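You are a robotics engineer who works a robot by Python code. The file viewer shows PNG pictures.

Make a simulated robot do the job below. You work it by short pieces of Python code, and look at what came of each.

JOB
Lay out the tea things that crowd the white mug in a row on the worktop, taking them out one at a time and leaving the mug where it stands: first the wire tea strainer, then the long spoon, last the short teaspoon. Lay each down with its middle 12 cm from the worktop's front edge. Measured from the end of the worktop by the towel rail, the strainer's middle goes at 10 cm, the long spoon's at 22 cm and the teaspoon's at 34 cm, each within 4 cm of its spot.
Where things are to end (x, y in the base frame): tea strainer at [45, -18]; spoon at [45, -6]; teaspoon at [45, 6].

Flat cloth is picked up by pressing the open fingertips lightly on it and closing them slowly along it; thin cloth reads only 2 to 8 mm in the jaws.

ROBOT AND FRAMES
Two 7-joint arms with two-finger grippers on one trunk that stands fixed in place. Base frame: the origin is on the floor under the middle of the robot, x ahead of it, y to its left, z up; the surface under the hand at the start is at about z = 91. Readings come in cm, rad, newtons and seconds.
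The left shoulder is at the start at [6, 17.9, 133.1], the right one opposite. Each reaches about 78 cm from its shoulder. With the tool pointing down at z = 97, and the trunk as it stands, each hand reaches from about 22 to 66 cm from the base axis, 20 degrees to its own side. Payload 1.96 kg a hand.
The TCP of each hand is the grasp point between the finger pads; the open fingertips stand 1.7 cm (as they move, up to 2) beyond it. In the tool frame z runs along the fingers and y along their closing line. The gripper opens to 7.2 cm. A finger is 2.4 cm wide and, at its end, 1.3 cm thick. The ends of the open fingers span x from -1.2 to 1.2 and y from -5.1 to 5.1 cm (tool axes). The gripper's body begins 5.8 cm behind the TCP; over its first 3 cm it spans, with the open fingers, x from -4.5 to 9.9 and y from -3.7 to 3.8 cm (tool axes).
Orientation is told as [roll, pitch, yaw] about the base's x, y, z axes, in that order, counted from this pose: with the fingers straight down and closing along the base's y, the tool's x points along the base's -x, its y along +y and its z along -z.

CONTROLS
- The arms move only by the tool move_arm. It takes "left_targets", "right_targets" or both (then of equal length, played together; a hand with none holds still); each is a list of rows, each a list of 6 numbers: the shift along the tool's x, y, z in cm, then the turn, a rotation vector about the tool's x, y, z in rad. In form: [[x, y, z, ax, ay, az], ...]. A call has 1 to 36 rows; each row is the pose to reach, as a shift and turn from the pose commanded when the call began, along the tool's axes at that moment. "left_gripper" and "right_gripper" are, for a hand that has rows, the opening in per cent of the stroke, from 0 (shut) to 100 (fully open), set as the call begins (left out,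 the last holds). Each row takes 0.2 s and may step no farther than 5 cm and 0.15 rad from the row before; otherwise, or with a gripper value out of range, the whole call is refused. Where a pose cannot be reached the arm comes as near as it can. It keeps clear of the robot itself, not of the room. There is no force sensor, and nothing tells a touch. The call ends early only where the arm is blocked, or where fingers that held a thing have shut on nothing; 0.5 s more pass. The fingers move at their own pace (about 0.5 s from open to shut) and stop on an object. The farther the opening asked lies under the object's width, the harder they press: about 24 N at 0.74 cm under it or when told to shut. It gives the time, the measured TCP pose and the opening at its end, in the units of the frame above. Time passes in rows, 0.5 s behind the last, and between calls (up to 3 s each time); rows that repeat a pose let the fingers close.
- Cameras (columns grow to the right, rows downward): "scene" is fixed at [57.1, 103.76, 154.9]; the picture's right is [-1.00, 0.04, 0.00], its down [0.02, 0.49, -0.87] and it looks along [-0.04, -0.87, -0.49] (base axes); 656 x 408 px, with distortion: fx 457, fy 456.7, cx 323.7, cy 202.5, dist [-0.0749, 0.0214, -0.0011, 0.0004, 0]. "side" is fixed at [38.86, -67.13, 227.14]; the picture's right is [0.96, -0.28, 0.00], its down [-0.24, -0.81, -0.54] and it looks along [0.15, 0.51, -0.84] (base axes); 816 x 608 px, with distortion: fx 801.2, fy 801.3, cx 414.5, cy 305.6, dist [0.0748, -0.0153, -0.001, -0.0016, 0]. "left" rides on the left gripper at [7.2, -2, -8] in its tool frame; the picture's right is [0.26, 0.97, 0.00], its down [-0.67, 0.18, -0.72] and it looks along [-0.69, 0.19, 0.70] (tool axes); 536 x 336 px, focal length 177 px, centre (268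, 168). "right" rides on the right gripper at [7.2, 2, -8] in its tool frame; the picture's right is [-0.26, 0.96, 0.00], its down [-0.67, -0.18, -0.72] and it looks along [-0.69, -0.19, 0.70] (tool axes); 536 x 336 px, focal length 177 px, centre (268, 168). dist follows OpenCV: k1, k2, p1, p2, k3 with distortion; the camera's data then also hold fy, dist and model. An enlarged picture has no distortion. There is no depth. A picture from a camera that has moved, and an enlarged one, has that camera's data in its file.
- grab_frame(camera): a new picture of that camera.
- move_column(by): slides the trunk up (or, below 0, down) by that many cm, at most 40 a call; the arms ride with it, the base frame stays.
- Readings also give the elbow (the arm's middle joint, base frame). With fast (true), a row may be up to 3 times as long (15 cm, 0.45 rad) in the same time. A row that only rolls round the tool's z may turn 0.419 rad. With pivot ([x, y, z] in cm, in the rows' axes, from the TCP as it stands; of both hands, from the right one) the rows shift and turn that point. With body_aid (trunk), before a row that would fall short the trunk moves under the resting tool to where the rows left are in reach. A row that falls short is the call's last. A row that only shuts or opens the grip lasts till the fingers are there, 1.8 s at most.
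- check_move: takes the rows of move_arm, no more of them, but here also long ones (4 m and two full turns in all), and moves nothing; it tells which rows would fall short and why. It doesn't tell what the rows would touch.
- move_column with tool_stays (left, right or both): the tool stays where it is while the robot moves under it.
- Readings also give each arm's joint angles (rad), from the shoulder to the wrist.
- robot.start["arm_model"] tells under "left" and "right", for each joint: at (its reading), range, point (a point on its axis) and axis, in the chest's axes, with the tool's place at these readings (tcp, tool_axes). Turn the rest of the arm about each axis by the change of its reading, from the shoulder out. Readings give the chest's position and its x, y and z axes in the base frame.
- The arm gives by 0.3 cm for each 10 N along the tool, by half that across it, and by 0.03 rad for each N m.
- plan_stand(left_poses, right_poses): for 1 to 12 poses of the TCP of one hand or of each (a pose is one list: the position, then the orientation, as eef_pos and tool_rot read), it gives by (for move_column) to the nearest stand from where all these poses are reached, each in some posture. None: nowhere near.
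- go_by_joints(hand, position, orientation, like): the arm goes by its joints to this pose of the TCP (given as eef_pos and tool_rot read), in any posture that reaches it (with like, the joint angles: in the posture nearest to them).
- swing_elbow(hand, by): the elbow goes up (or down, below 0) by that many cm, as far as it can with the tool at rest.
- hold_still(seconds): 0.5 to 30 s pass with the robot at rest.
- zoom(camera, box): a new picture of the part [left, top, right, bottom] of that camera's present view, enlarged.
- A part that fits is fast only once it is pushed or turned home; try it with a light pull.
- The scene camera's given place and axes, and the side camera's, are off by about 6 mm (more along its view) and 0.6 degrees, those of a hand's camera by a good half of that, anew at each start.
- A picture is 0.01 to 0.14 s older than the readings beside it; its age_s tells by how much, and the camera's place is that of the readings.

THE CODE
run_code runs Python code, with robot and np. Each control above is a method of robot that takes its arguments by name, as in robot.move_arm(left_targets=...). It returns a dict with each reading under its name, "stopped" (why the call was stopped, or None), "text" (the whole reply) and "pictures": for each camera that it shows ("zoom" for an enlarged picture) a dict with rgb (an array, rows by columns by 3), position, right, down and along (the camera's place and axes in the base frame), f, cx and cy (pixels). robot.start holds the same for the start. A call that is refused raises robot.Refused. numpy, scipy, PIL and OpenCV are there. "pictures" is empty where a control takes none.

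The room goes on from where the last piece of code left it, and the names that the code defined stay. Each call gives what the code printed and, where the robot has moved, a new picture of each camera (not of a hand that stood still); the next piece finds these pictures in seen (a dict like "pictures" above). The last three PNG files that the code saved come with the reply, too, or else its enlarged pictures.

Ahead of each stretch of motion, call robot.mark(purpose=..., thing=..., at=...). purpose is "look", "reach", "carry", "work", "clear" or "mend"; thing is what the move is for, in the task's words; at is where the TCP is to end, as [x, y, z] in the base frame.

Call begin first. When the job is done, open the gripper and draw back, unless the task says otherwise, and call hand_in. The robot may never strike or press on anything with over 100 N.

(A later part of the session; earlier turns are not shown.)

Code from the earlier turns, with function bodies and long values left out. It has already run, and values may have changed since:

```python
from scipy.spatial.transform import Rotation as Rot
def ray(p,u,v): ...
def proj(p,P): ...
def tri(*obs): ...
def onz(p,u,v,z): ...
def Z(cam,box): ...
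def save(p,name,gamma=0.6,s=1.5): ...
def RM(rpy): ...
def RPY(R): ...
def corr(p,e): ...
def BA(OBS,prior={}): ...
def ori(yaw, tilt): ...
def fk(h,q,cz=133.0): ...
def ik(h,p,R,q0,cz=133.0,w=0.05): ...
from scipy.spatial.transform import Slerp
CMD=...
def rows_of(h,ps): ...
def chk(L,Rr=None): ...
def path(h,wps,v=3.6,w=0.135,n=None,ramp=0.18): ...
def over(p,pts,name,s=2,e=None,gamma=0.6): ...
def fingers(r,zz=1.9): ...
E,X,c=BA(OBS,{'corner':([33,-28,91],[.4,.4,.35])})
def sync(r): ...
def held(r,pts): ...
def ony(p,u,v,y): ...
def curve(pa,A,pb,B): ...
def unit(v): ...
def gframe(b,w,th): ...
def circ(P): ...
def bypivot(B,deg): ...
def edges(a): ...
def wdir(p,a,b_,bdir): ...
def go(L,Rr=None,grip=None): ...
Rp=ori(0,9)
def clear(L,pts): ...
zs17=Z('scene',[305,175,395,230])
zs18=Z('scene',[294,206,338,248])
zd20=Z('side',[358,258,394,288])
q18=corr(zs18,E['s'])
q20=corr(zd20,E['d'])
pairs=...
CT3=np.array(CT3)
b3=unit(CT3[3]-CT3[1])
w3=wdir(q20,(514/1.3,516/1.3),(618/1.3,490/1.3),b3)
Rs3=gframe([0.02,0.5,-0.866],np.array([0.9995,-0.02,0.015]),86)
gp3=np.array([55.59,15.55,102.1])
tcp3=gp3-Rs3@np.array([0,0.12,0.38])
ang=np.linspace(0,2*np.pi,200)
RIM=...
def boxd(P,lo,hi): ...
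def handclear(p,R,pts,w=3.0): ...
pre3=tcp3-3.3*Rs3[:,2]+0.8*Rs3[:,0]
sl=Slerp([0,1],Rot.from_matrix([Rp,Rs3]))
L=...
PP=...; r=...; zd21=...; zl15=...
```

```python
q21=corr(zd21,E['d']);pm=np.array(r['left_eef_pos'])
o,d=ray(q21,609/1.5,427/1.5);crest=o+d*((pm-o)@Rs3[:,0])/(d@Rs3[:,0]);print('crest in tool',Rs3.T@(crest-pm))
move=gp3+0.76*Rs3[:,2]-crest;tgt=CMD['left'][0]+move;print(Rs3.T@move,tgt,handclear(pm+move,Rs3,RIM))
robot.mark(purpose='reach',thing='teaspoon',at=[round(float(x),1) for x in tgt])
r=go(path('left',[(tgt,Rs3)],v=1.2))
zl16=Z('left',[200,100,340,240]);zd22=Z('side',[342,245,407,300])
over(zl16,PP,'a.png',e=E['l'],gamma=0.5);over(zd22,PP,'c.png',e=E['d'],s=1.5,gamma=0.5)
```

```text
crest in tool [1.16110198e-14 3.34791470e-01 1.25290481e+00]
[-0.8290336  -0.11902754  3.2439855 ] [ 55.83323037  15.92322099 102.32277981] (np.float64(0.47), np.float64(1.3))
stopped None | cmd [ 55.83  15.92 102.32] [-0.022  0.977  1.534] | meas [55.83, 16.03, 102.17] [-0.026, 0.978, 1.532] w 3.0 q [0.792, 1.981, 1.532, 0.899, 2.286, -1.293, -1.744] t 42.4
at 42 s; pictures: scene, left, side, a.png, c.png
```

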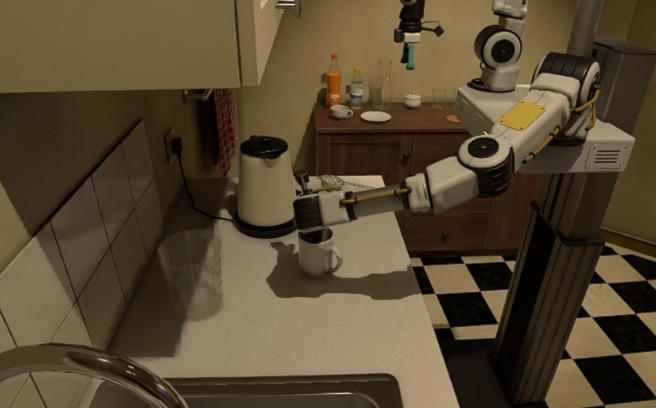

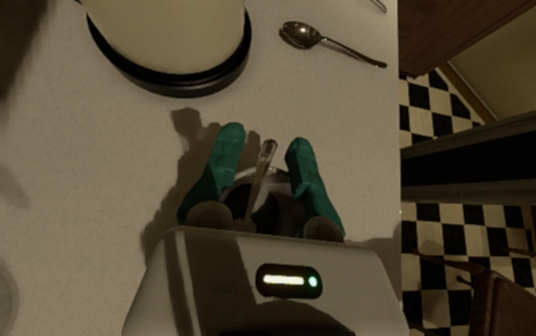

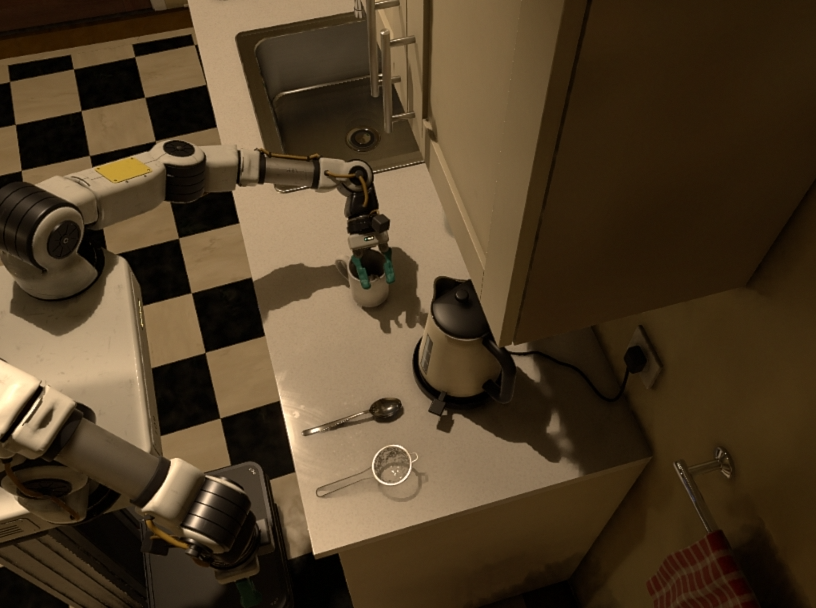

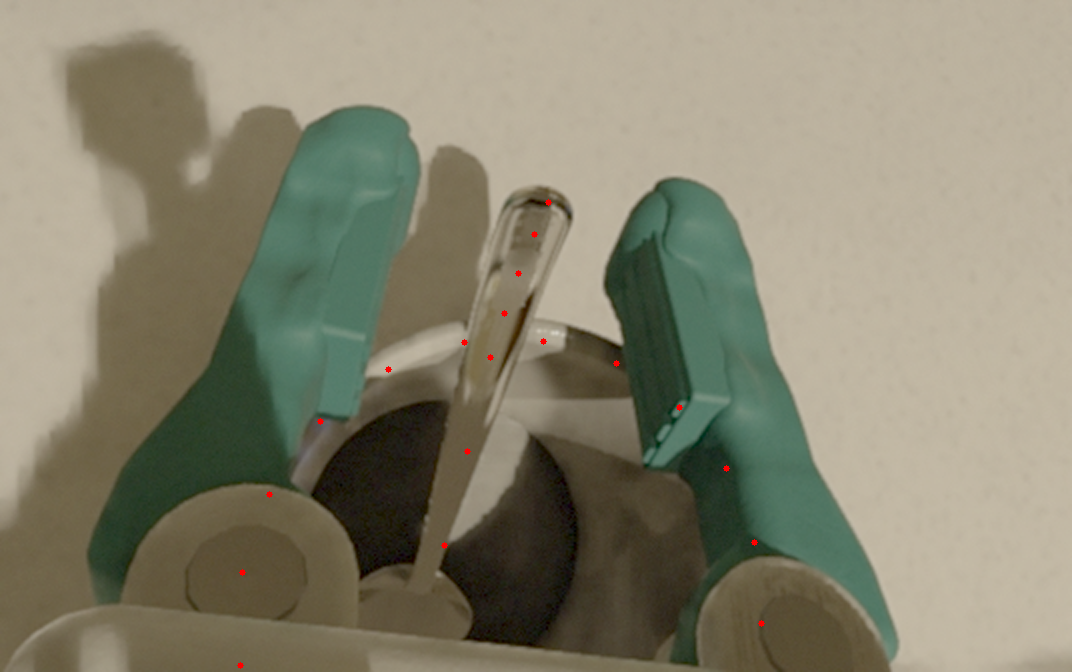

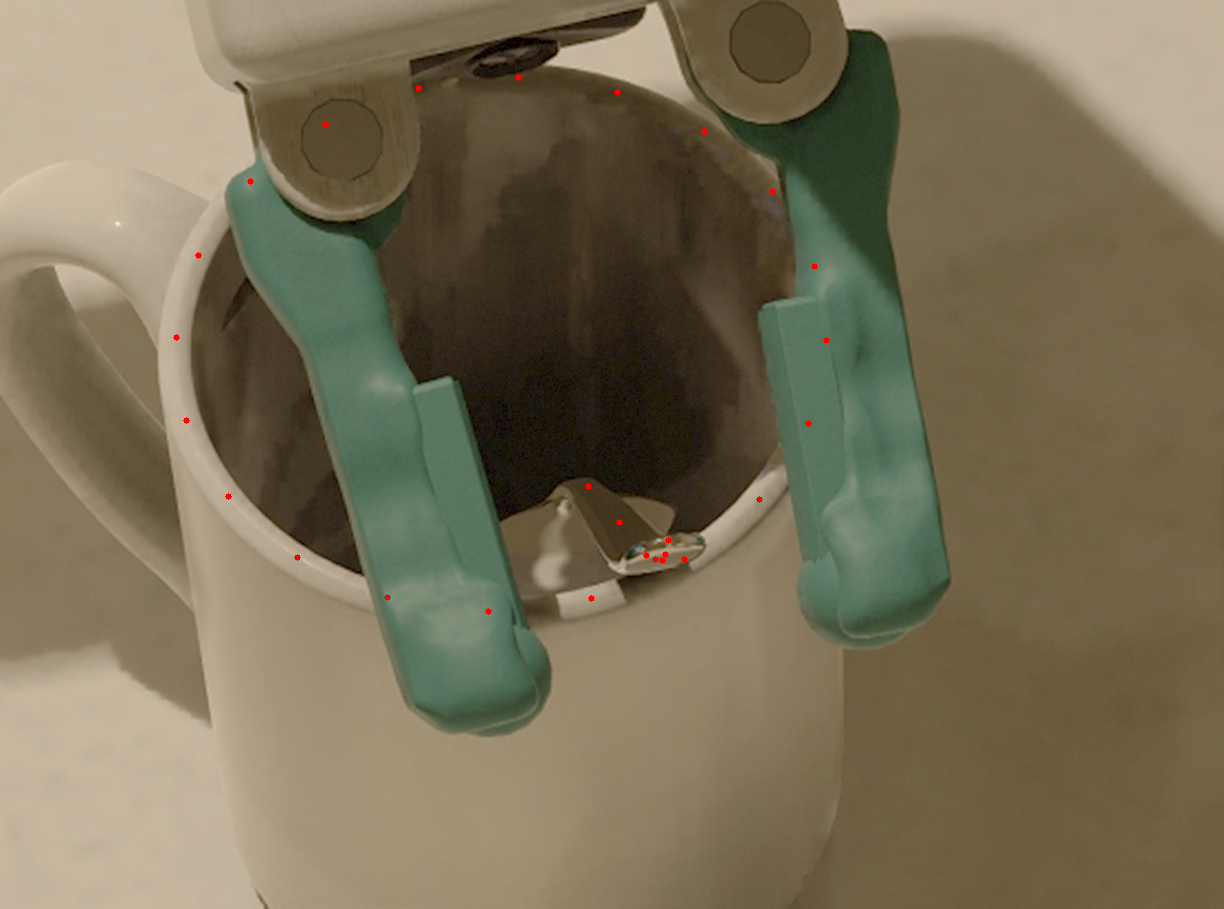

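```python
r=go([(tgt-0.1*Rs3[:,2]+0.12*Rs3[:,0],Rs3)],grip=0)
zl17=Z('left',[200,100,340,240]);zd23=Z('side',[342,245,407,300])
over(zl17,PP,'a.png',e=E['l'],gamma=0.5);over(zd23,PP,'c.png',e=E['d'],s=1.5,gamma=0.5)
q=corr(zl15,E['l'])
print([(n,onz(q,u/2,v/2,z)) for n,u,v,z in[('neck',421,470,95.4),('e-',466,512,93.4),('e+',347,503,93.4),('tip',393,560,91.6)]])
print([(n,onz(q20,u/1.3,v/1.3,z)) for n,u,v,z in[('neck',437,430,95.4),('e-',291,508,93.4),('e+',578,452,93.4),('back',440,572,93.0)]])
```

```text
stopped None | cmd [ 55.83  15.94 102.48] [-0.022  0.977  1.534] | meas [55.7, 15.88, 102.39] [-0.025, 0.98, 1.533] w 0.38 q [0.794, 1.976, 1.534, 0.904, 2.286, -1.295, -1.738] t 43.3
[('neck', array([55.7 , 20.48, 95.4 ])), ('e-', array([54.23, 21.36, 93.4 ])), ('e+', array([57.24, 21.51, 93.4 ])), ('tip', array([55.77, 22.92, 91.6 ]))]
[('neck', array([55.57, 21.23, 95.4 ])), ('e-', array([54.24, 22.09, 93.4 ])), ('e+', array([57.07, 21.94, 93.4 ])), ('back', array([55.48, 21.22, 93.  ]))]
at 43 s; pictures: scene, left, side, a.png, c.png
```

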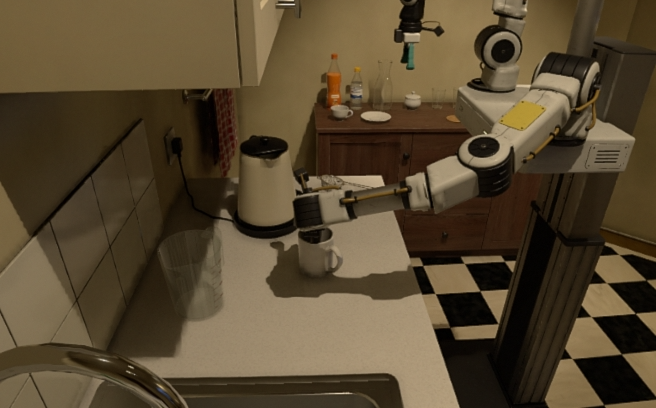

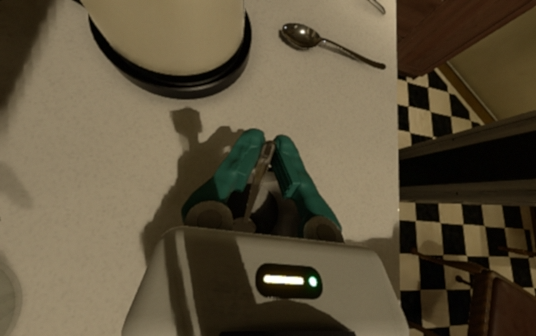

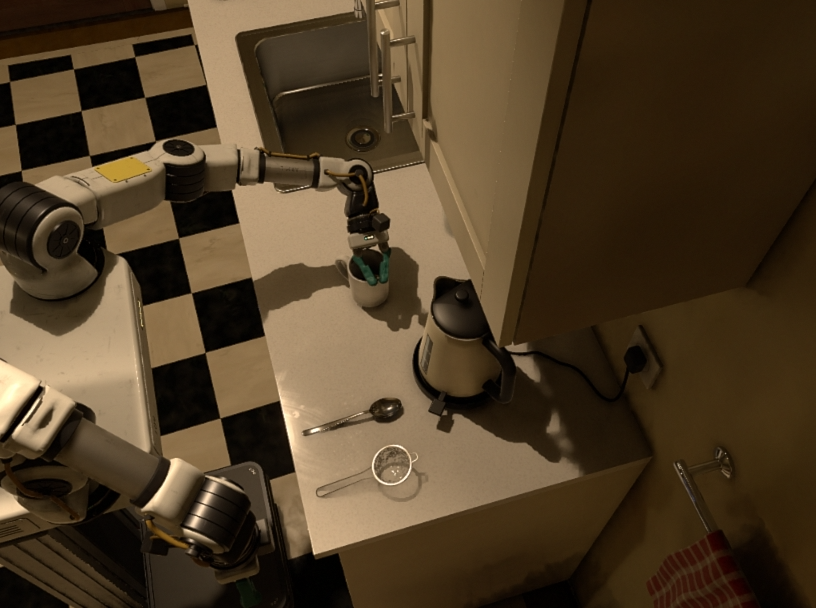

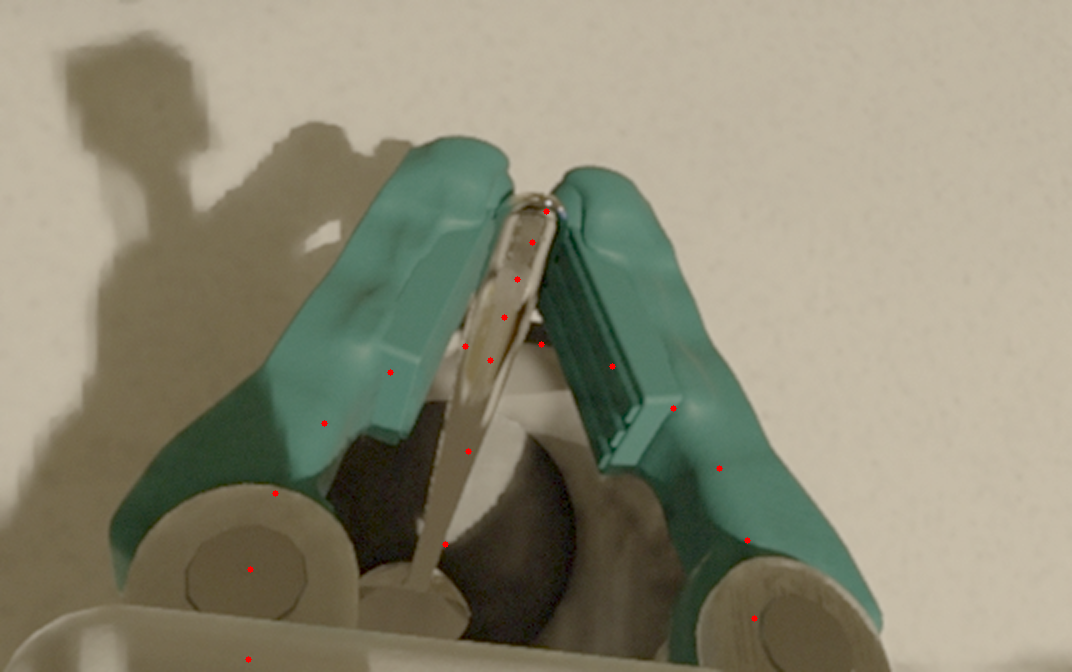

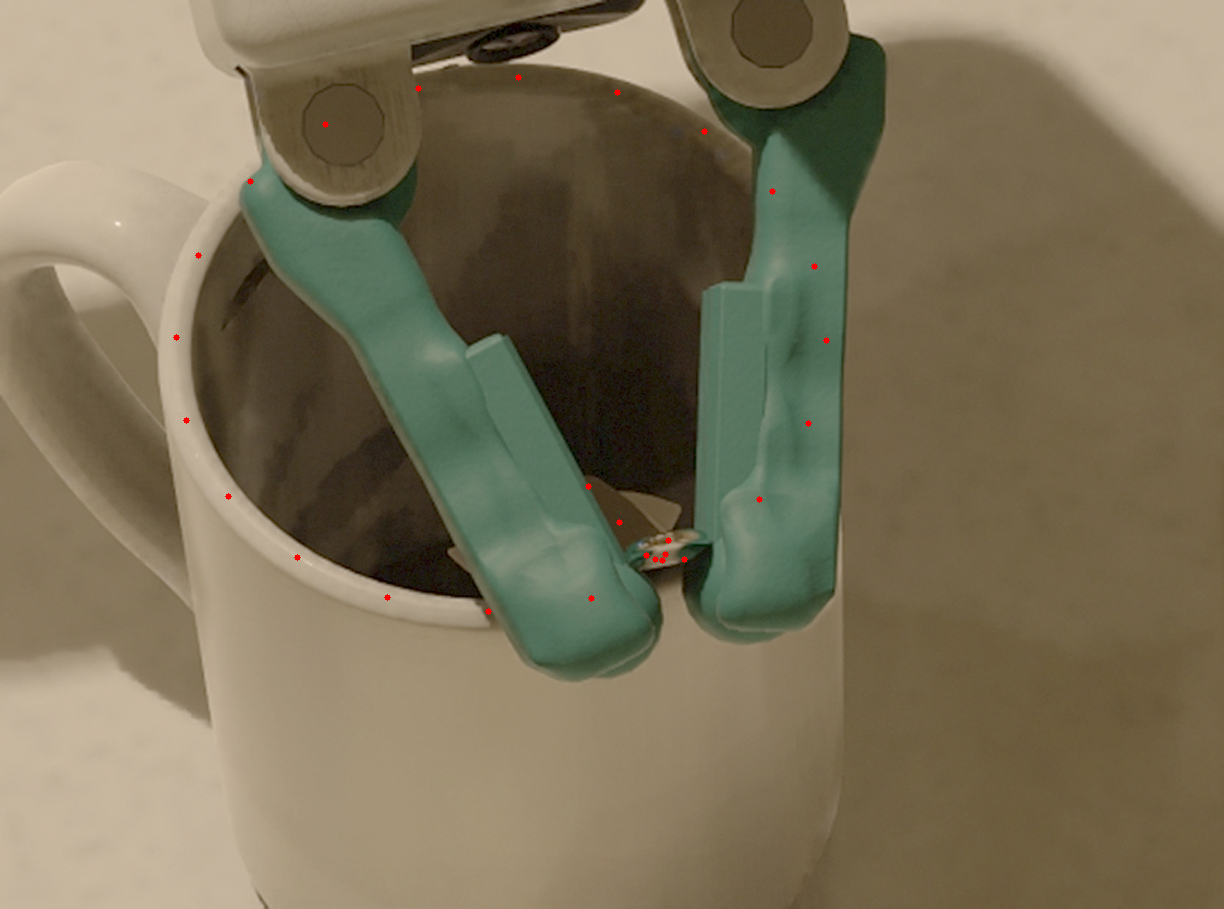

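```python
G3=np.array(r['left_eef_pos']);RG3=RM(r['left_tool_rot']);T3=CMD['left'][0].copy()
TSP=np.array([RG3.T@(np.array(p)-G3) for p in list(CT3)+[[55.65,20.5,96.3],[54.2,21.4,94.3],[57.2,21.4,94.3],[55.6,20.7,93.8],[55.75,22.9,91.7]]]);print(TSP.round(2))
Rp3=ori(0,-7);sl=Slerp([0,1],Rot.from_matrix([Rs3,Rp3]))
L=path('left',[(T3+[-0.8,-1.3,4],Rs3),(T3+[-1.8,-2.2,11.8],sl(0.02).as_matrix()),([47.5,11.5,113],sl(0.22).as_matrix()),([40.5,7.5,105],sl(0.72).as_matrix()),([39.2,6,96.2],Rp3)],v=2.6,w=0.115)
L=L[:-1]+[(np.array([39.2,6,z]),Rp3) for z in(95.4,94.4,93.7,93.35)]
out=[]
for p,R in L:
    W=p+TSP@R.T;rr=np.hypot(W[:,0]-54.77,W[:,1]-20.05)
    dm=np.hypot(np.maximum(abs(rr-3.78)-0.25,0),np.maximum(W[:,2]-100.55,0)).min()
    out.append([*p,dm,(np.hypot(W[:,0]-66.5,W[:,1]+1)-8.5).min(),W[:,2].min(),min(handclear(p,R,RIM))])
out=np.array(out);print(out.round(1));chk(L)
robot.mark(purpose='carry',thing='teaspoon',at=[39.2,6,93.3])
if out[2:,3].min()>1.0 and len(L)<=36:
    r=go(L)
    zl18=Z('left',[200,90,340,240]);zs20=Z('scene',[315,190,405,245]);zd24=Z('side',[280,325,400,420])
    PP=held(r,TSP)
    over(zl18,PP,'a.png',e=E['l']);over(zs20,PP,'b.png',e=E['s'],s=2);over(zd24,PP,'c.png',e=E['d'],s=1.3)
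```

```text
[[  1.13   0.11   0.24]
 [  0.48   0.12   0.39]
 [ -0.27   0.1    0.45]
 [ -1.04   0.11   0.44]
 [ -1.93   0.12   0.37]
 [ -3.71   0.18  -0.06]
 [ -5.82   0.26  -0.56]
 [ -7.63   0.21  -0.45]
 [ -9.76   1.71  -0.07]
 [ -9.82  -1.29  -0.09]
 [ -9.81   0.3    0.78]
 [-12.79   0.22   0.12]]
[[ 55.7  15.8 102.9   0.5  10.8  92.2   1. ]
 [ 55.5  15.4 103.8   1.   10.6  93.1   2. ]
 [ 55.2  14.9 105.3   1.5  10.4  94.6   3.5]
 [ 54.9  14.5 107.4   1.9  10.3  96.7   5.5]
 [ 54.7  14.3 109.9   2.2  10.2  99.3   7.9]
 [ 54.5  14.1 112.4   2.7  10.2 101.8  10.3]
 [ 53.9  13.6 114.3   4.1  10.3 103.8  12.2]
 [ 52.   13.  114.    4.1  11.3 103.9  12.3]
 [ 49.6  12.2 113.6   3.5  12.8 103.8  12.5]
 [ 47.5  11.5 113.    3.2  14.2 103.7  12.9]
 [ 46.2  10.9 112.4   3.1  14.6 103.6  13.2]
 [ 45.   10.3 111.6   2.9  14.2 103.5  13.1]
 [ 44.    9.8 110.7   2.7  13.8 103.2  12.9]
 [ 43.    9.2 109.7   2.5  13.4 102.8  12.7]
 [ 42.2   8.7 108.6   2.6  12.9 102.3  12.4]
 [ 41.4   8.3 107.3   3.1  12.4 101.8  12. ]
 [ 40.8   7.8 106.    3.8  11.8 101.1  11.6]
 [ 40.4   7.4 104.6   4.9  11.  100.4  11.2]
 [ 40.    7.  102.9   6.1  10.1  99.4  10.8]
 [ 39.6   6.6 100.9   7.4   9.3  98.   10.5]
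 [ 39.4   6.4  99.    8.5   8.6  96.5  10.4]
 [ 39.3   6.2  97.5   9.1   8.2  95.3  10.4]
 [ 39.2   6.   96.6   9.5   7.9  94.5  10.6]
 [ 39.2   6.   95.4   9.6   7.8  93.4  10.6]
 [ 39.2   6.   94.4   9.6   7.8  92.4  10.5]
 [ 39.2   6.   93.7   9.6   7.8  91.7  10.4]
 [ 39.2   6.   93.4   9.6   7.8  91.4  10.4]]
every row is in reach
stopped None | cmd [39.2   6.   93.35] [0.    0.122 0.   ] | meas [39.19, 6.0, 93.24] [-0.001, 0.123, 0.0] w 0.38 q [0.623, 1.724, 1.042, 1.752, 1.422, -1.129, -1.957] t 49.4
at 49 s; pictures: scene, left, side, a.png, b.png, c.png
```

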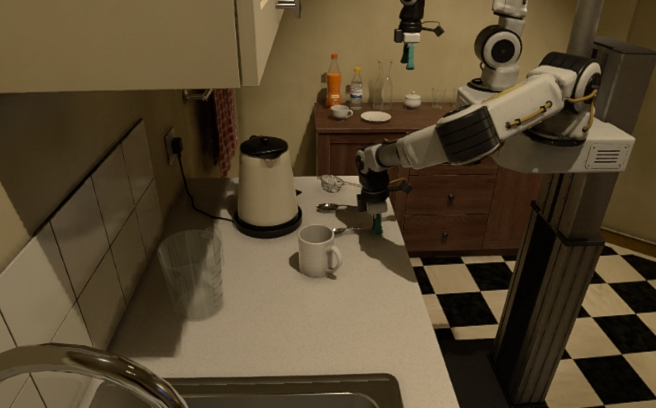

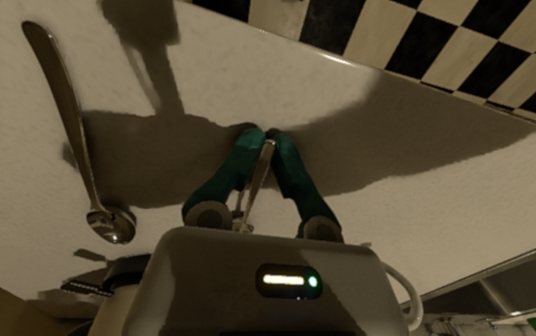

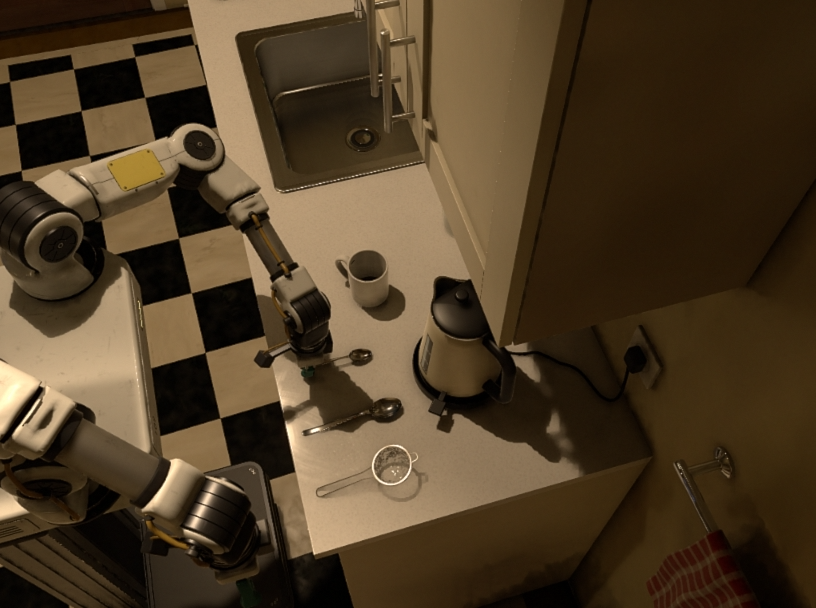

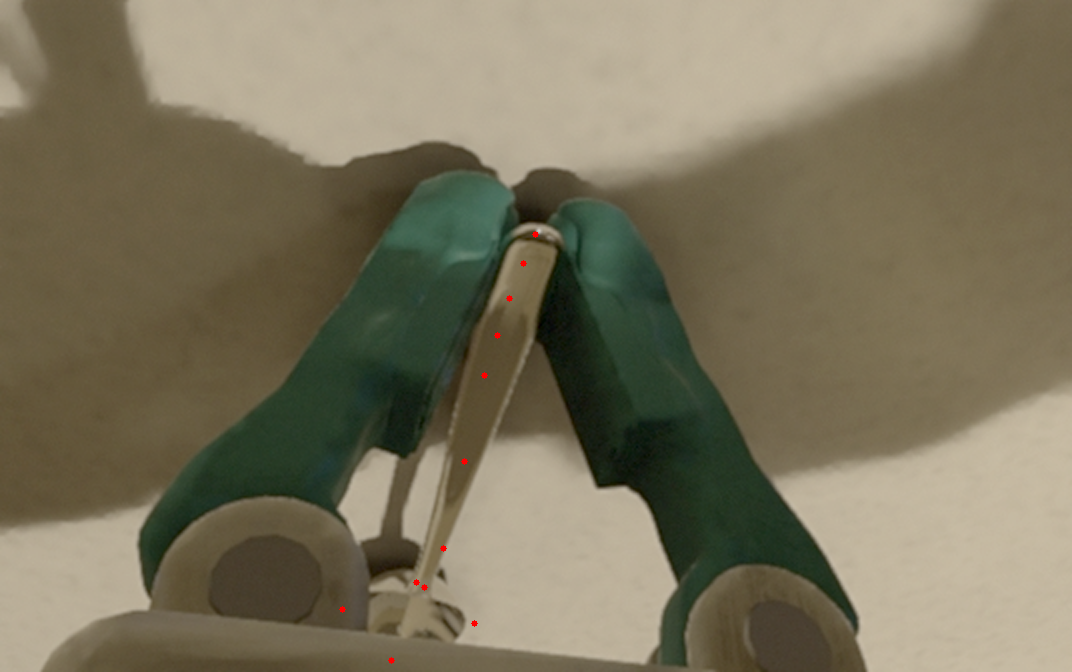

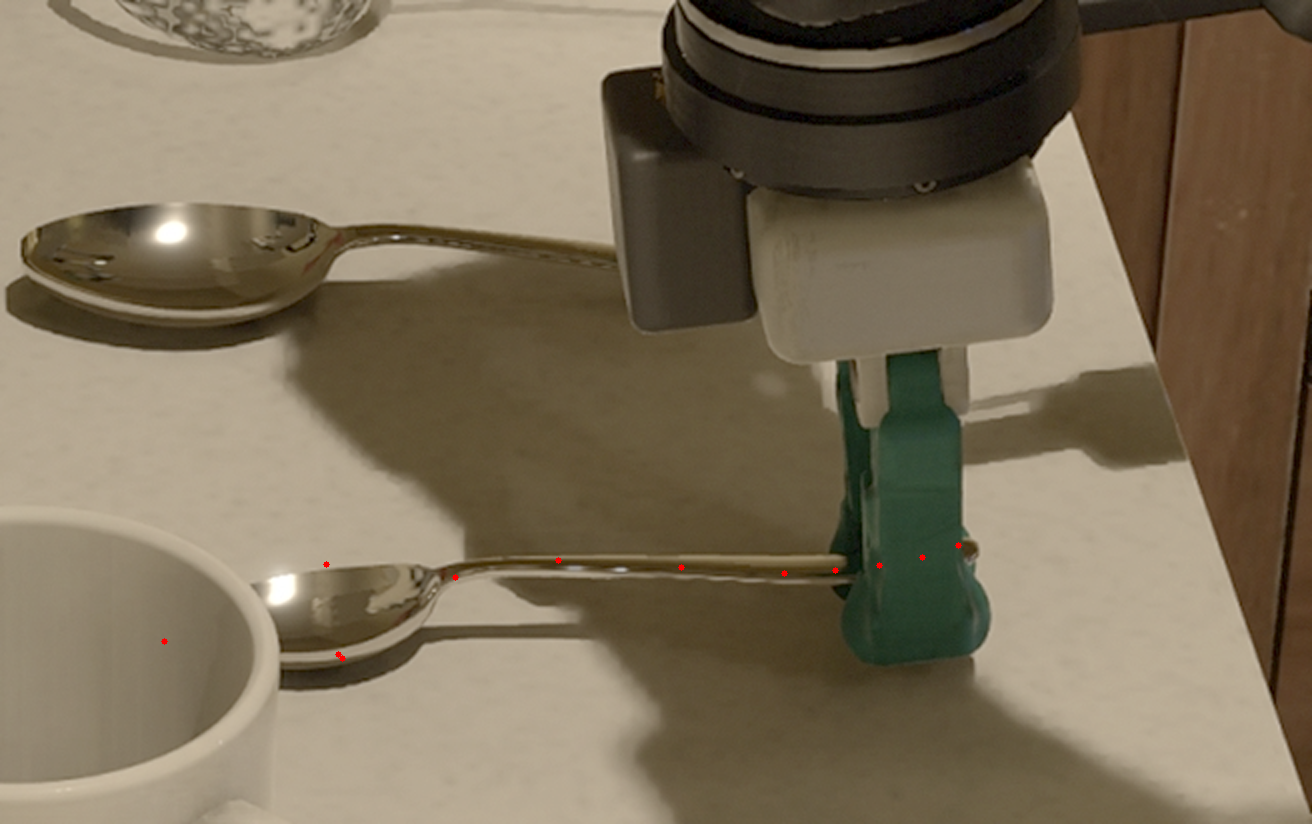

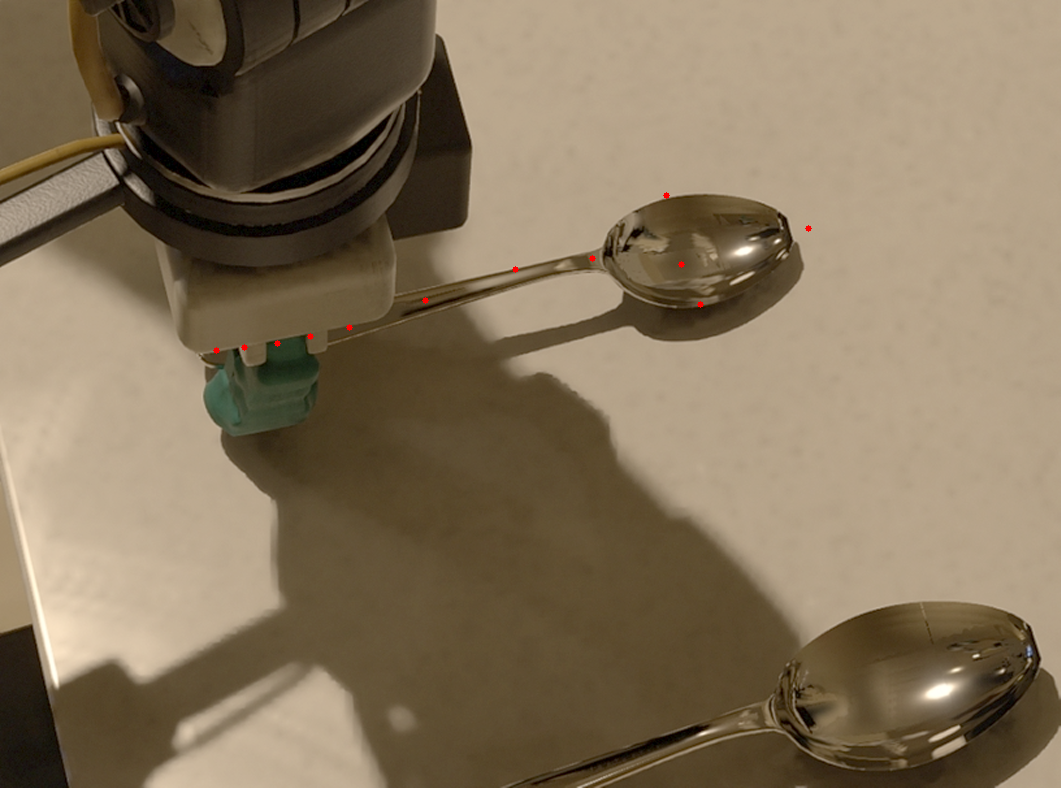

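```python
robot.mark(purpose='clear',thing='teaspoon',at=[36,12,111])
r=go([(np.array([39.2,6,93.12]),Rp3)],grip=42)
if r['stopped'] is None and r['left_gripper_width']>2.5:
    r=go(path('left',[([39.2,6.2,99],Rp3),([36,12,111],ori(0,0))]),grip=100)
zs21=Z('scene',[285,165,415,285]);zd25=Z('side',[270,235,500,565]);zl19=Z('left',[20,20,420,250])
save(zs21,'a.png',s=1.6);save(zd25,'b.png',s=1.6);save(zl19,'c.png',s=2)
```

```text
stopped None | cmd [39.2   6.   93.12] [0.    0.122 0.   ] | meas [38.99, 5.91, 93.09] [-0.001, 0.123, 0.0] w 2.98 q [0.623, 1.728, 1.038, 1.749, 1.421, -1.127, -1.96] t 50.1
stopped None | cmd [ 36.  12. 111.] [0. 0. 0.] | meas [36.01, 11.93, 110.68] [0.0, -0.002, -0.001] w 7.2 q [1.051, 1.358, 1.388, 2.293, 1.609, -1.292, -1.925] t 52.0
at 52 s; pictures: scene, left, side, a.png, b.png, c.png
```

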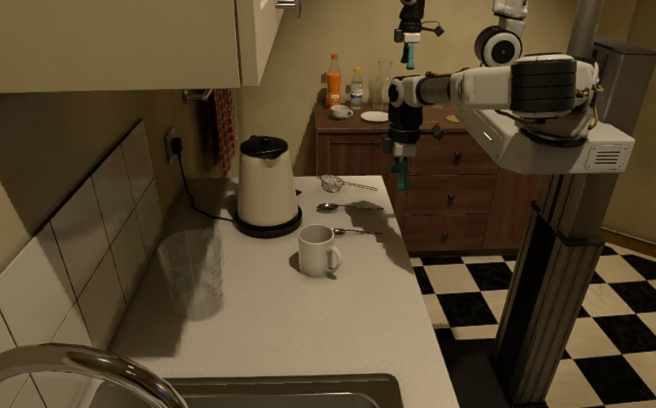

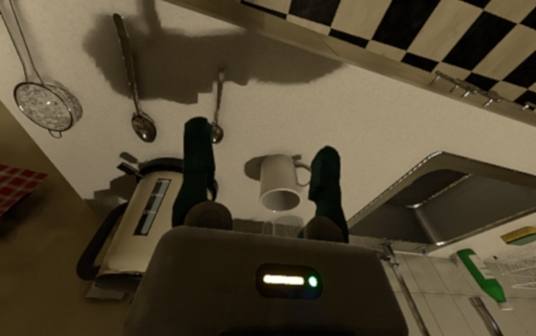

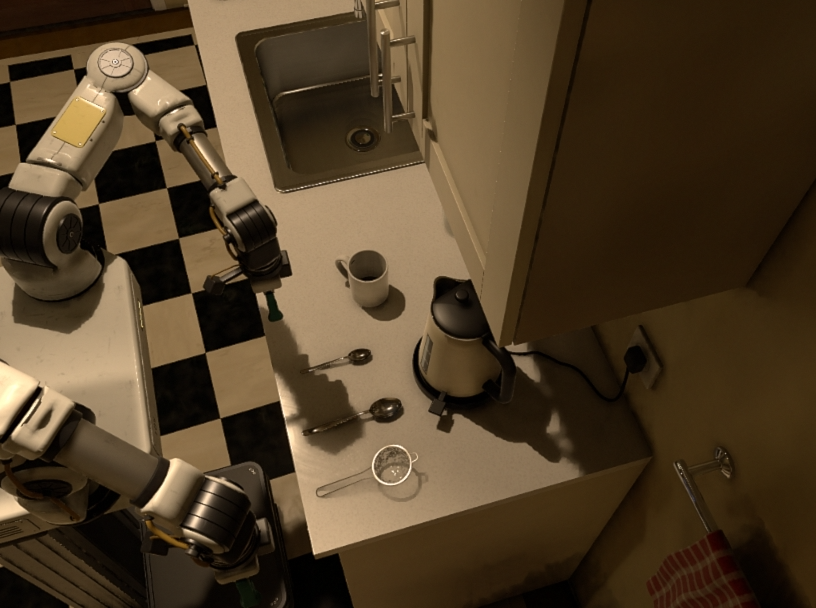

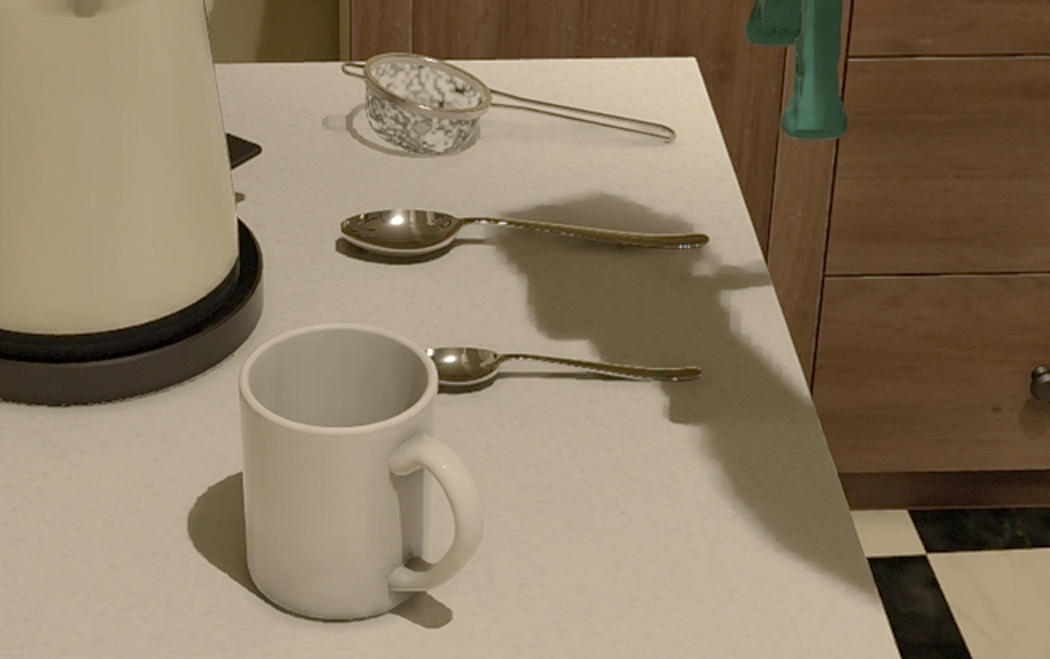

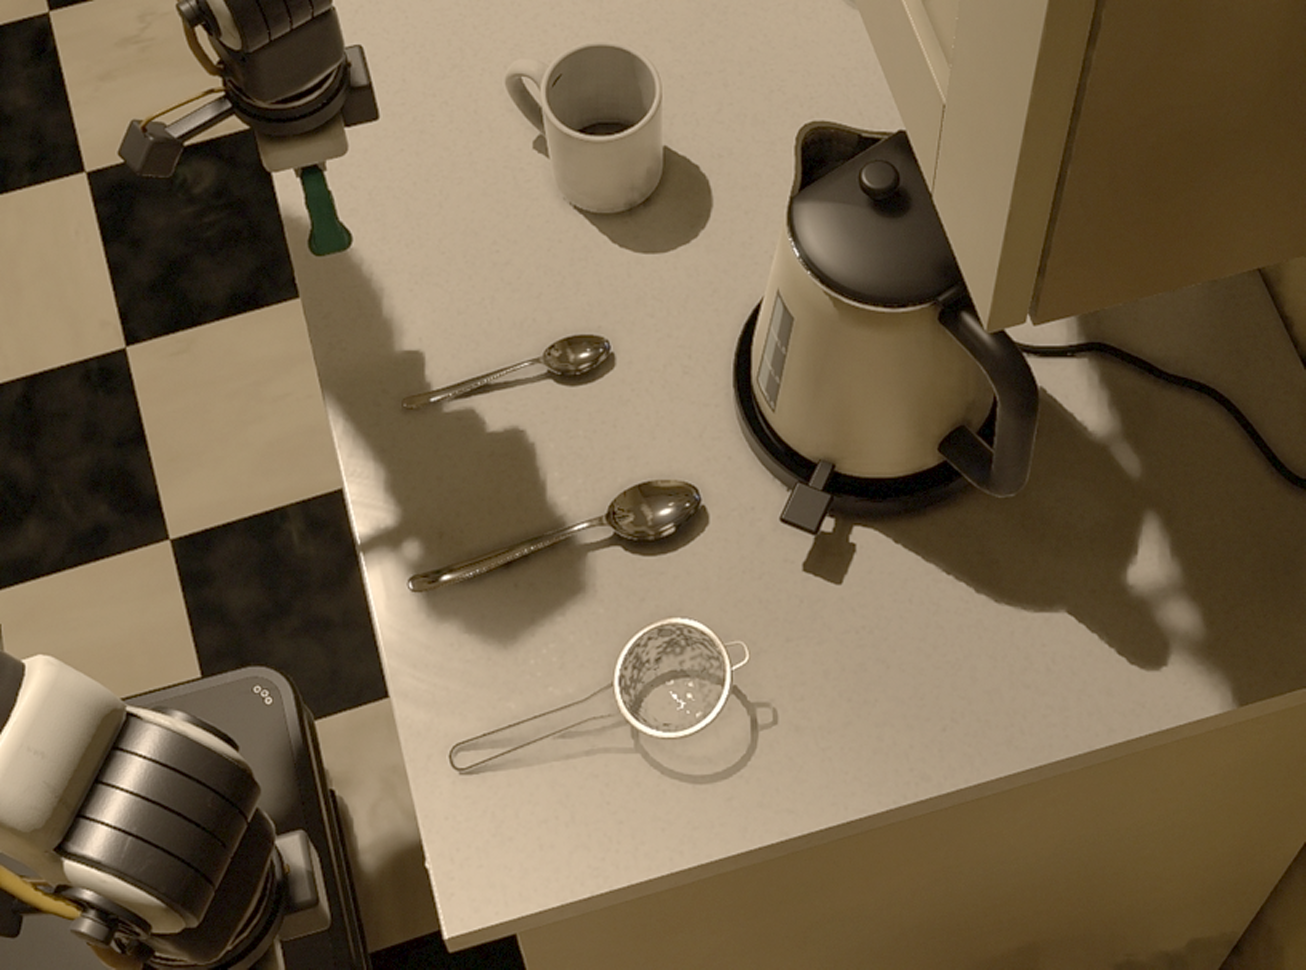

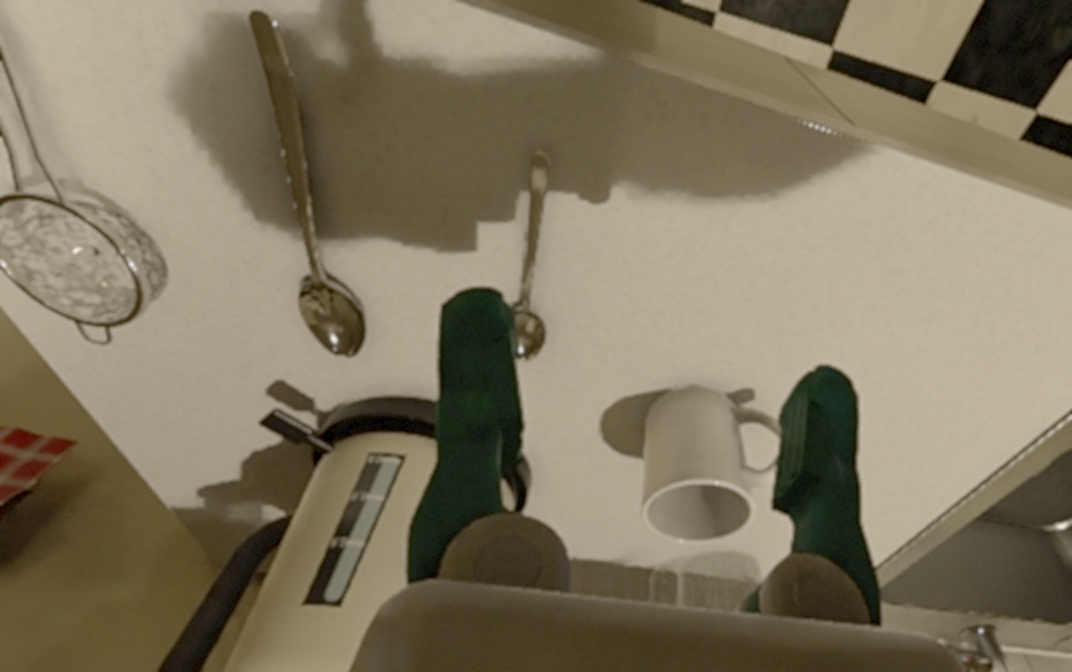

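```python
q=corr(zd25,E['d']);f=lambda u,v,z:onz(q,u/1.6,v/1.6,z)
c0=f(444,939,91);print('corner',c0)
for n,a,b_ in[('strainer',(451,759,91.2),(748,652,96)),('spoon',(408,584,91.3),(702,497,92)),('teaspoon',(402,404,91.2),(611,346,91.8))]:
    m=(f(*a)+f(*b_))/2;print(n,m[:2].round(1),'from edge/end',(m-c0)[:2].round(1))
print('mug',circ([f(u,v,100.5) for u,v in[(543,95),(601,45),(660,88),(603,138)]]))
```

```text
corner [ 32.64 -27.76  91.  ]
strainer [ 44.4 -17.8] from edge/end [11.8 10. ]
spoon [44.7 -6. ] from edge/end [12.  21.8]
teaspoon [44.4  6.3] from edge/end [11.8 34. ]
mug (array([54.79, 20.01]), np.float64(3.75))
at 52 s; pictures: none, as the robot has not moved
```

Request:
hand_in()

```text
Handed in.
```

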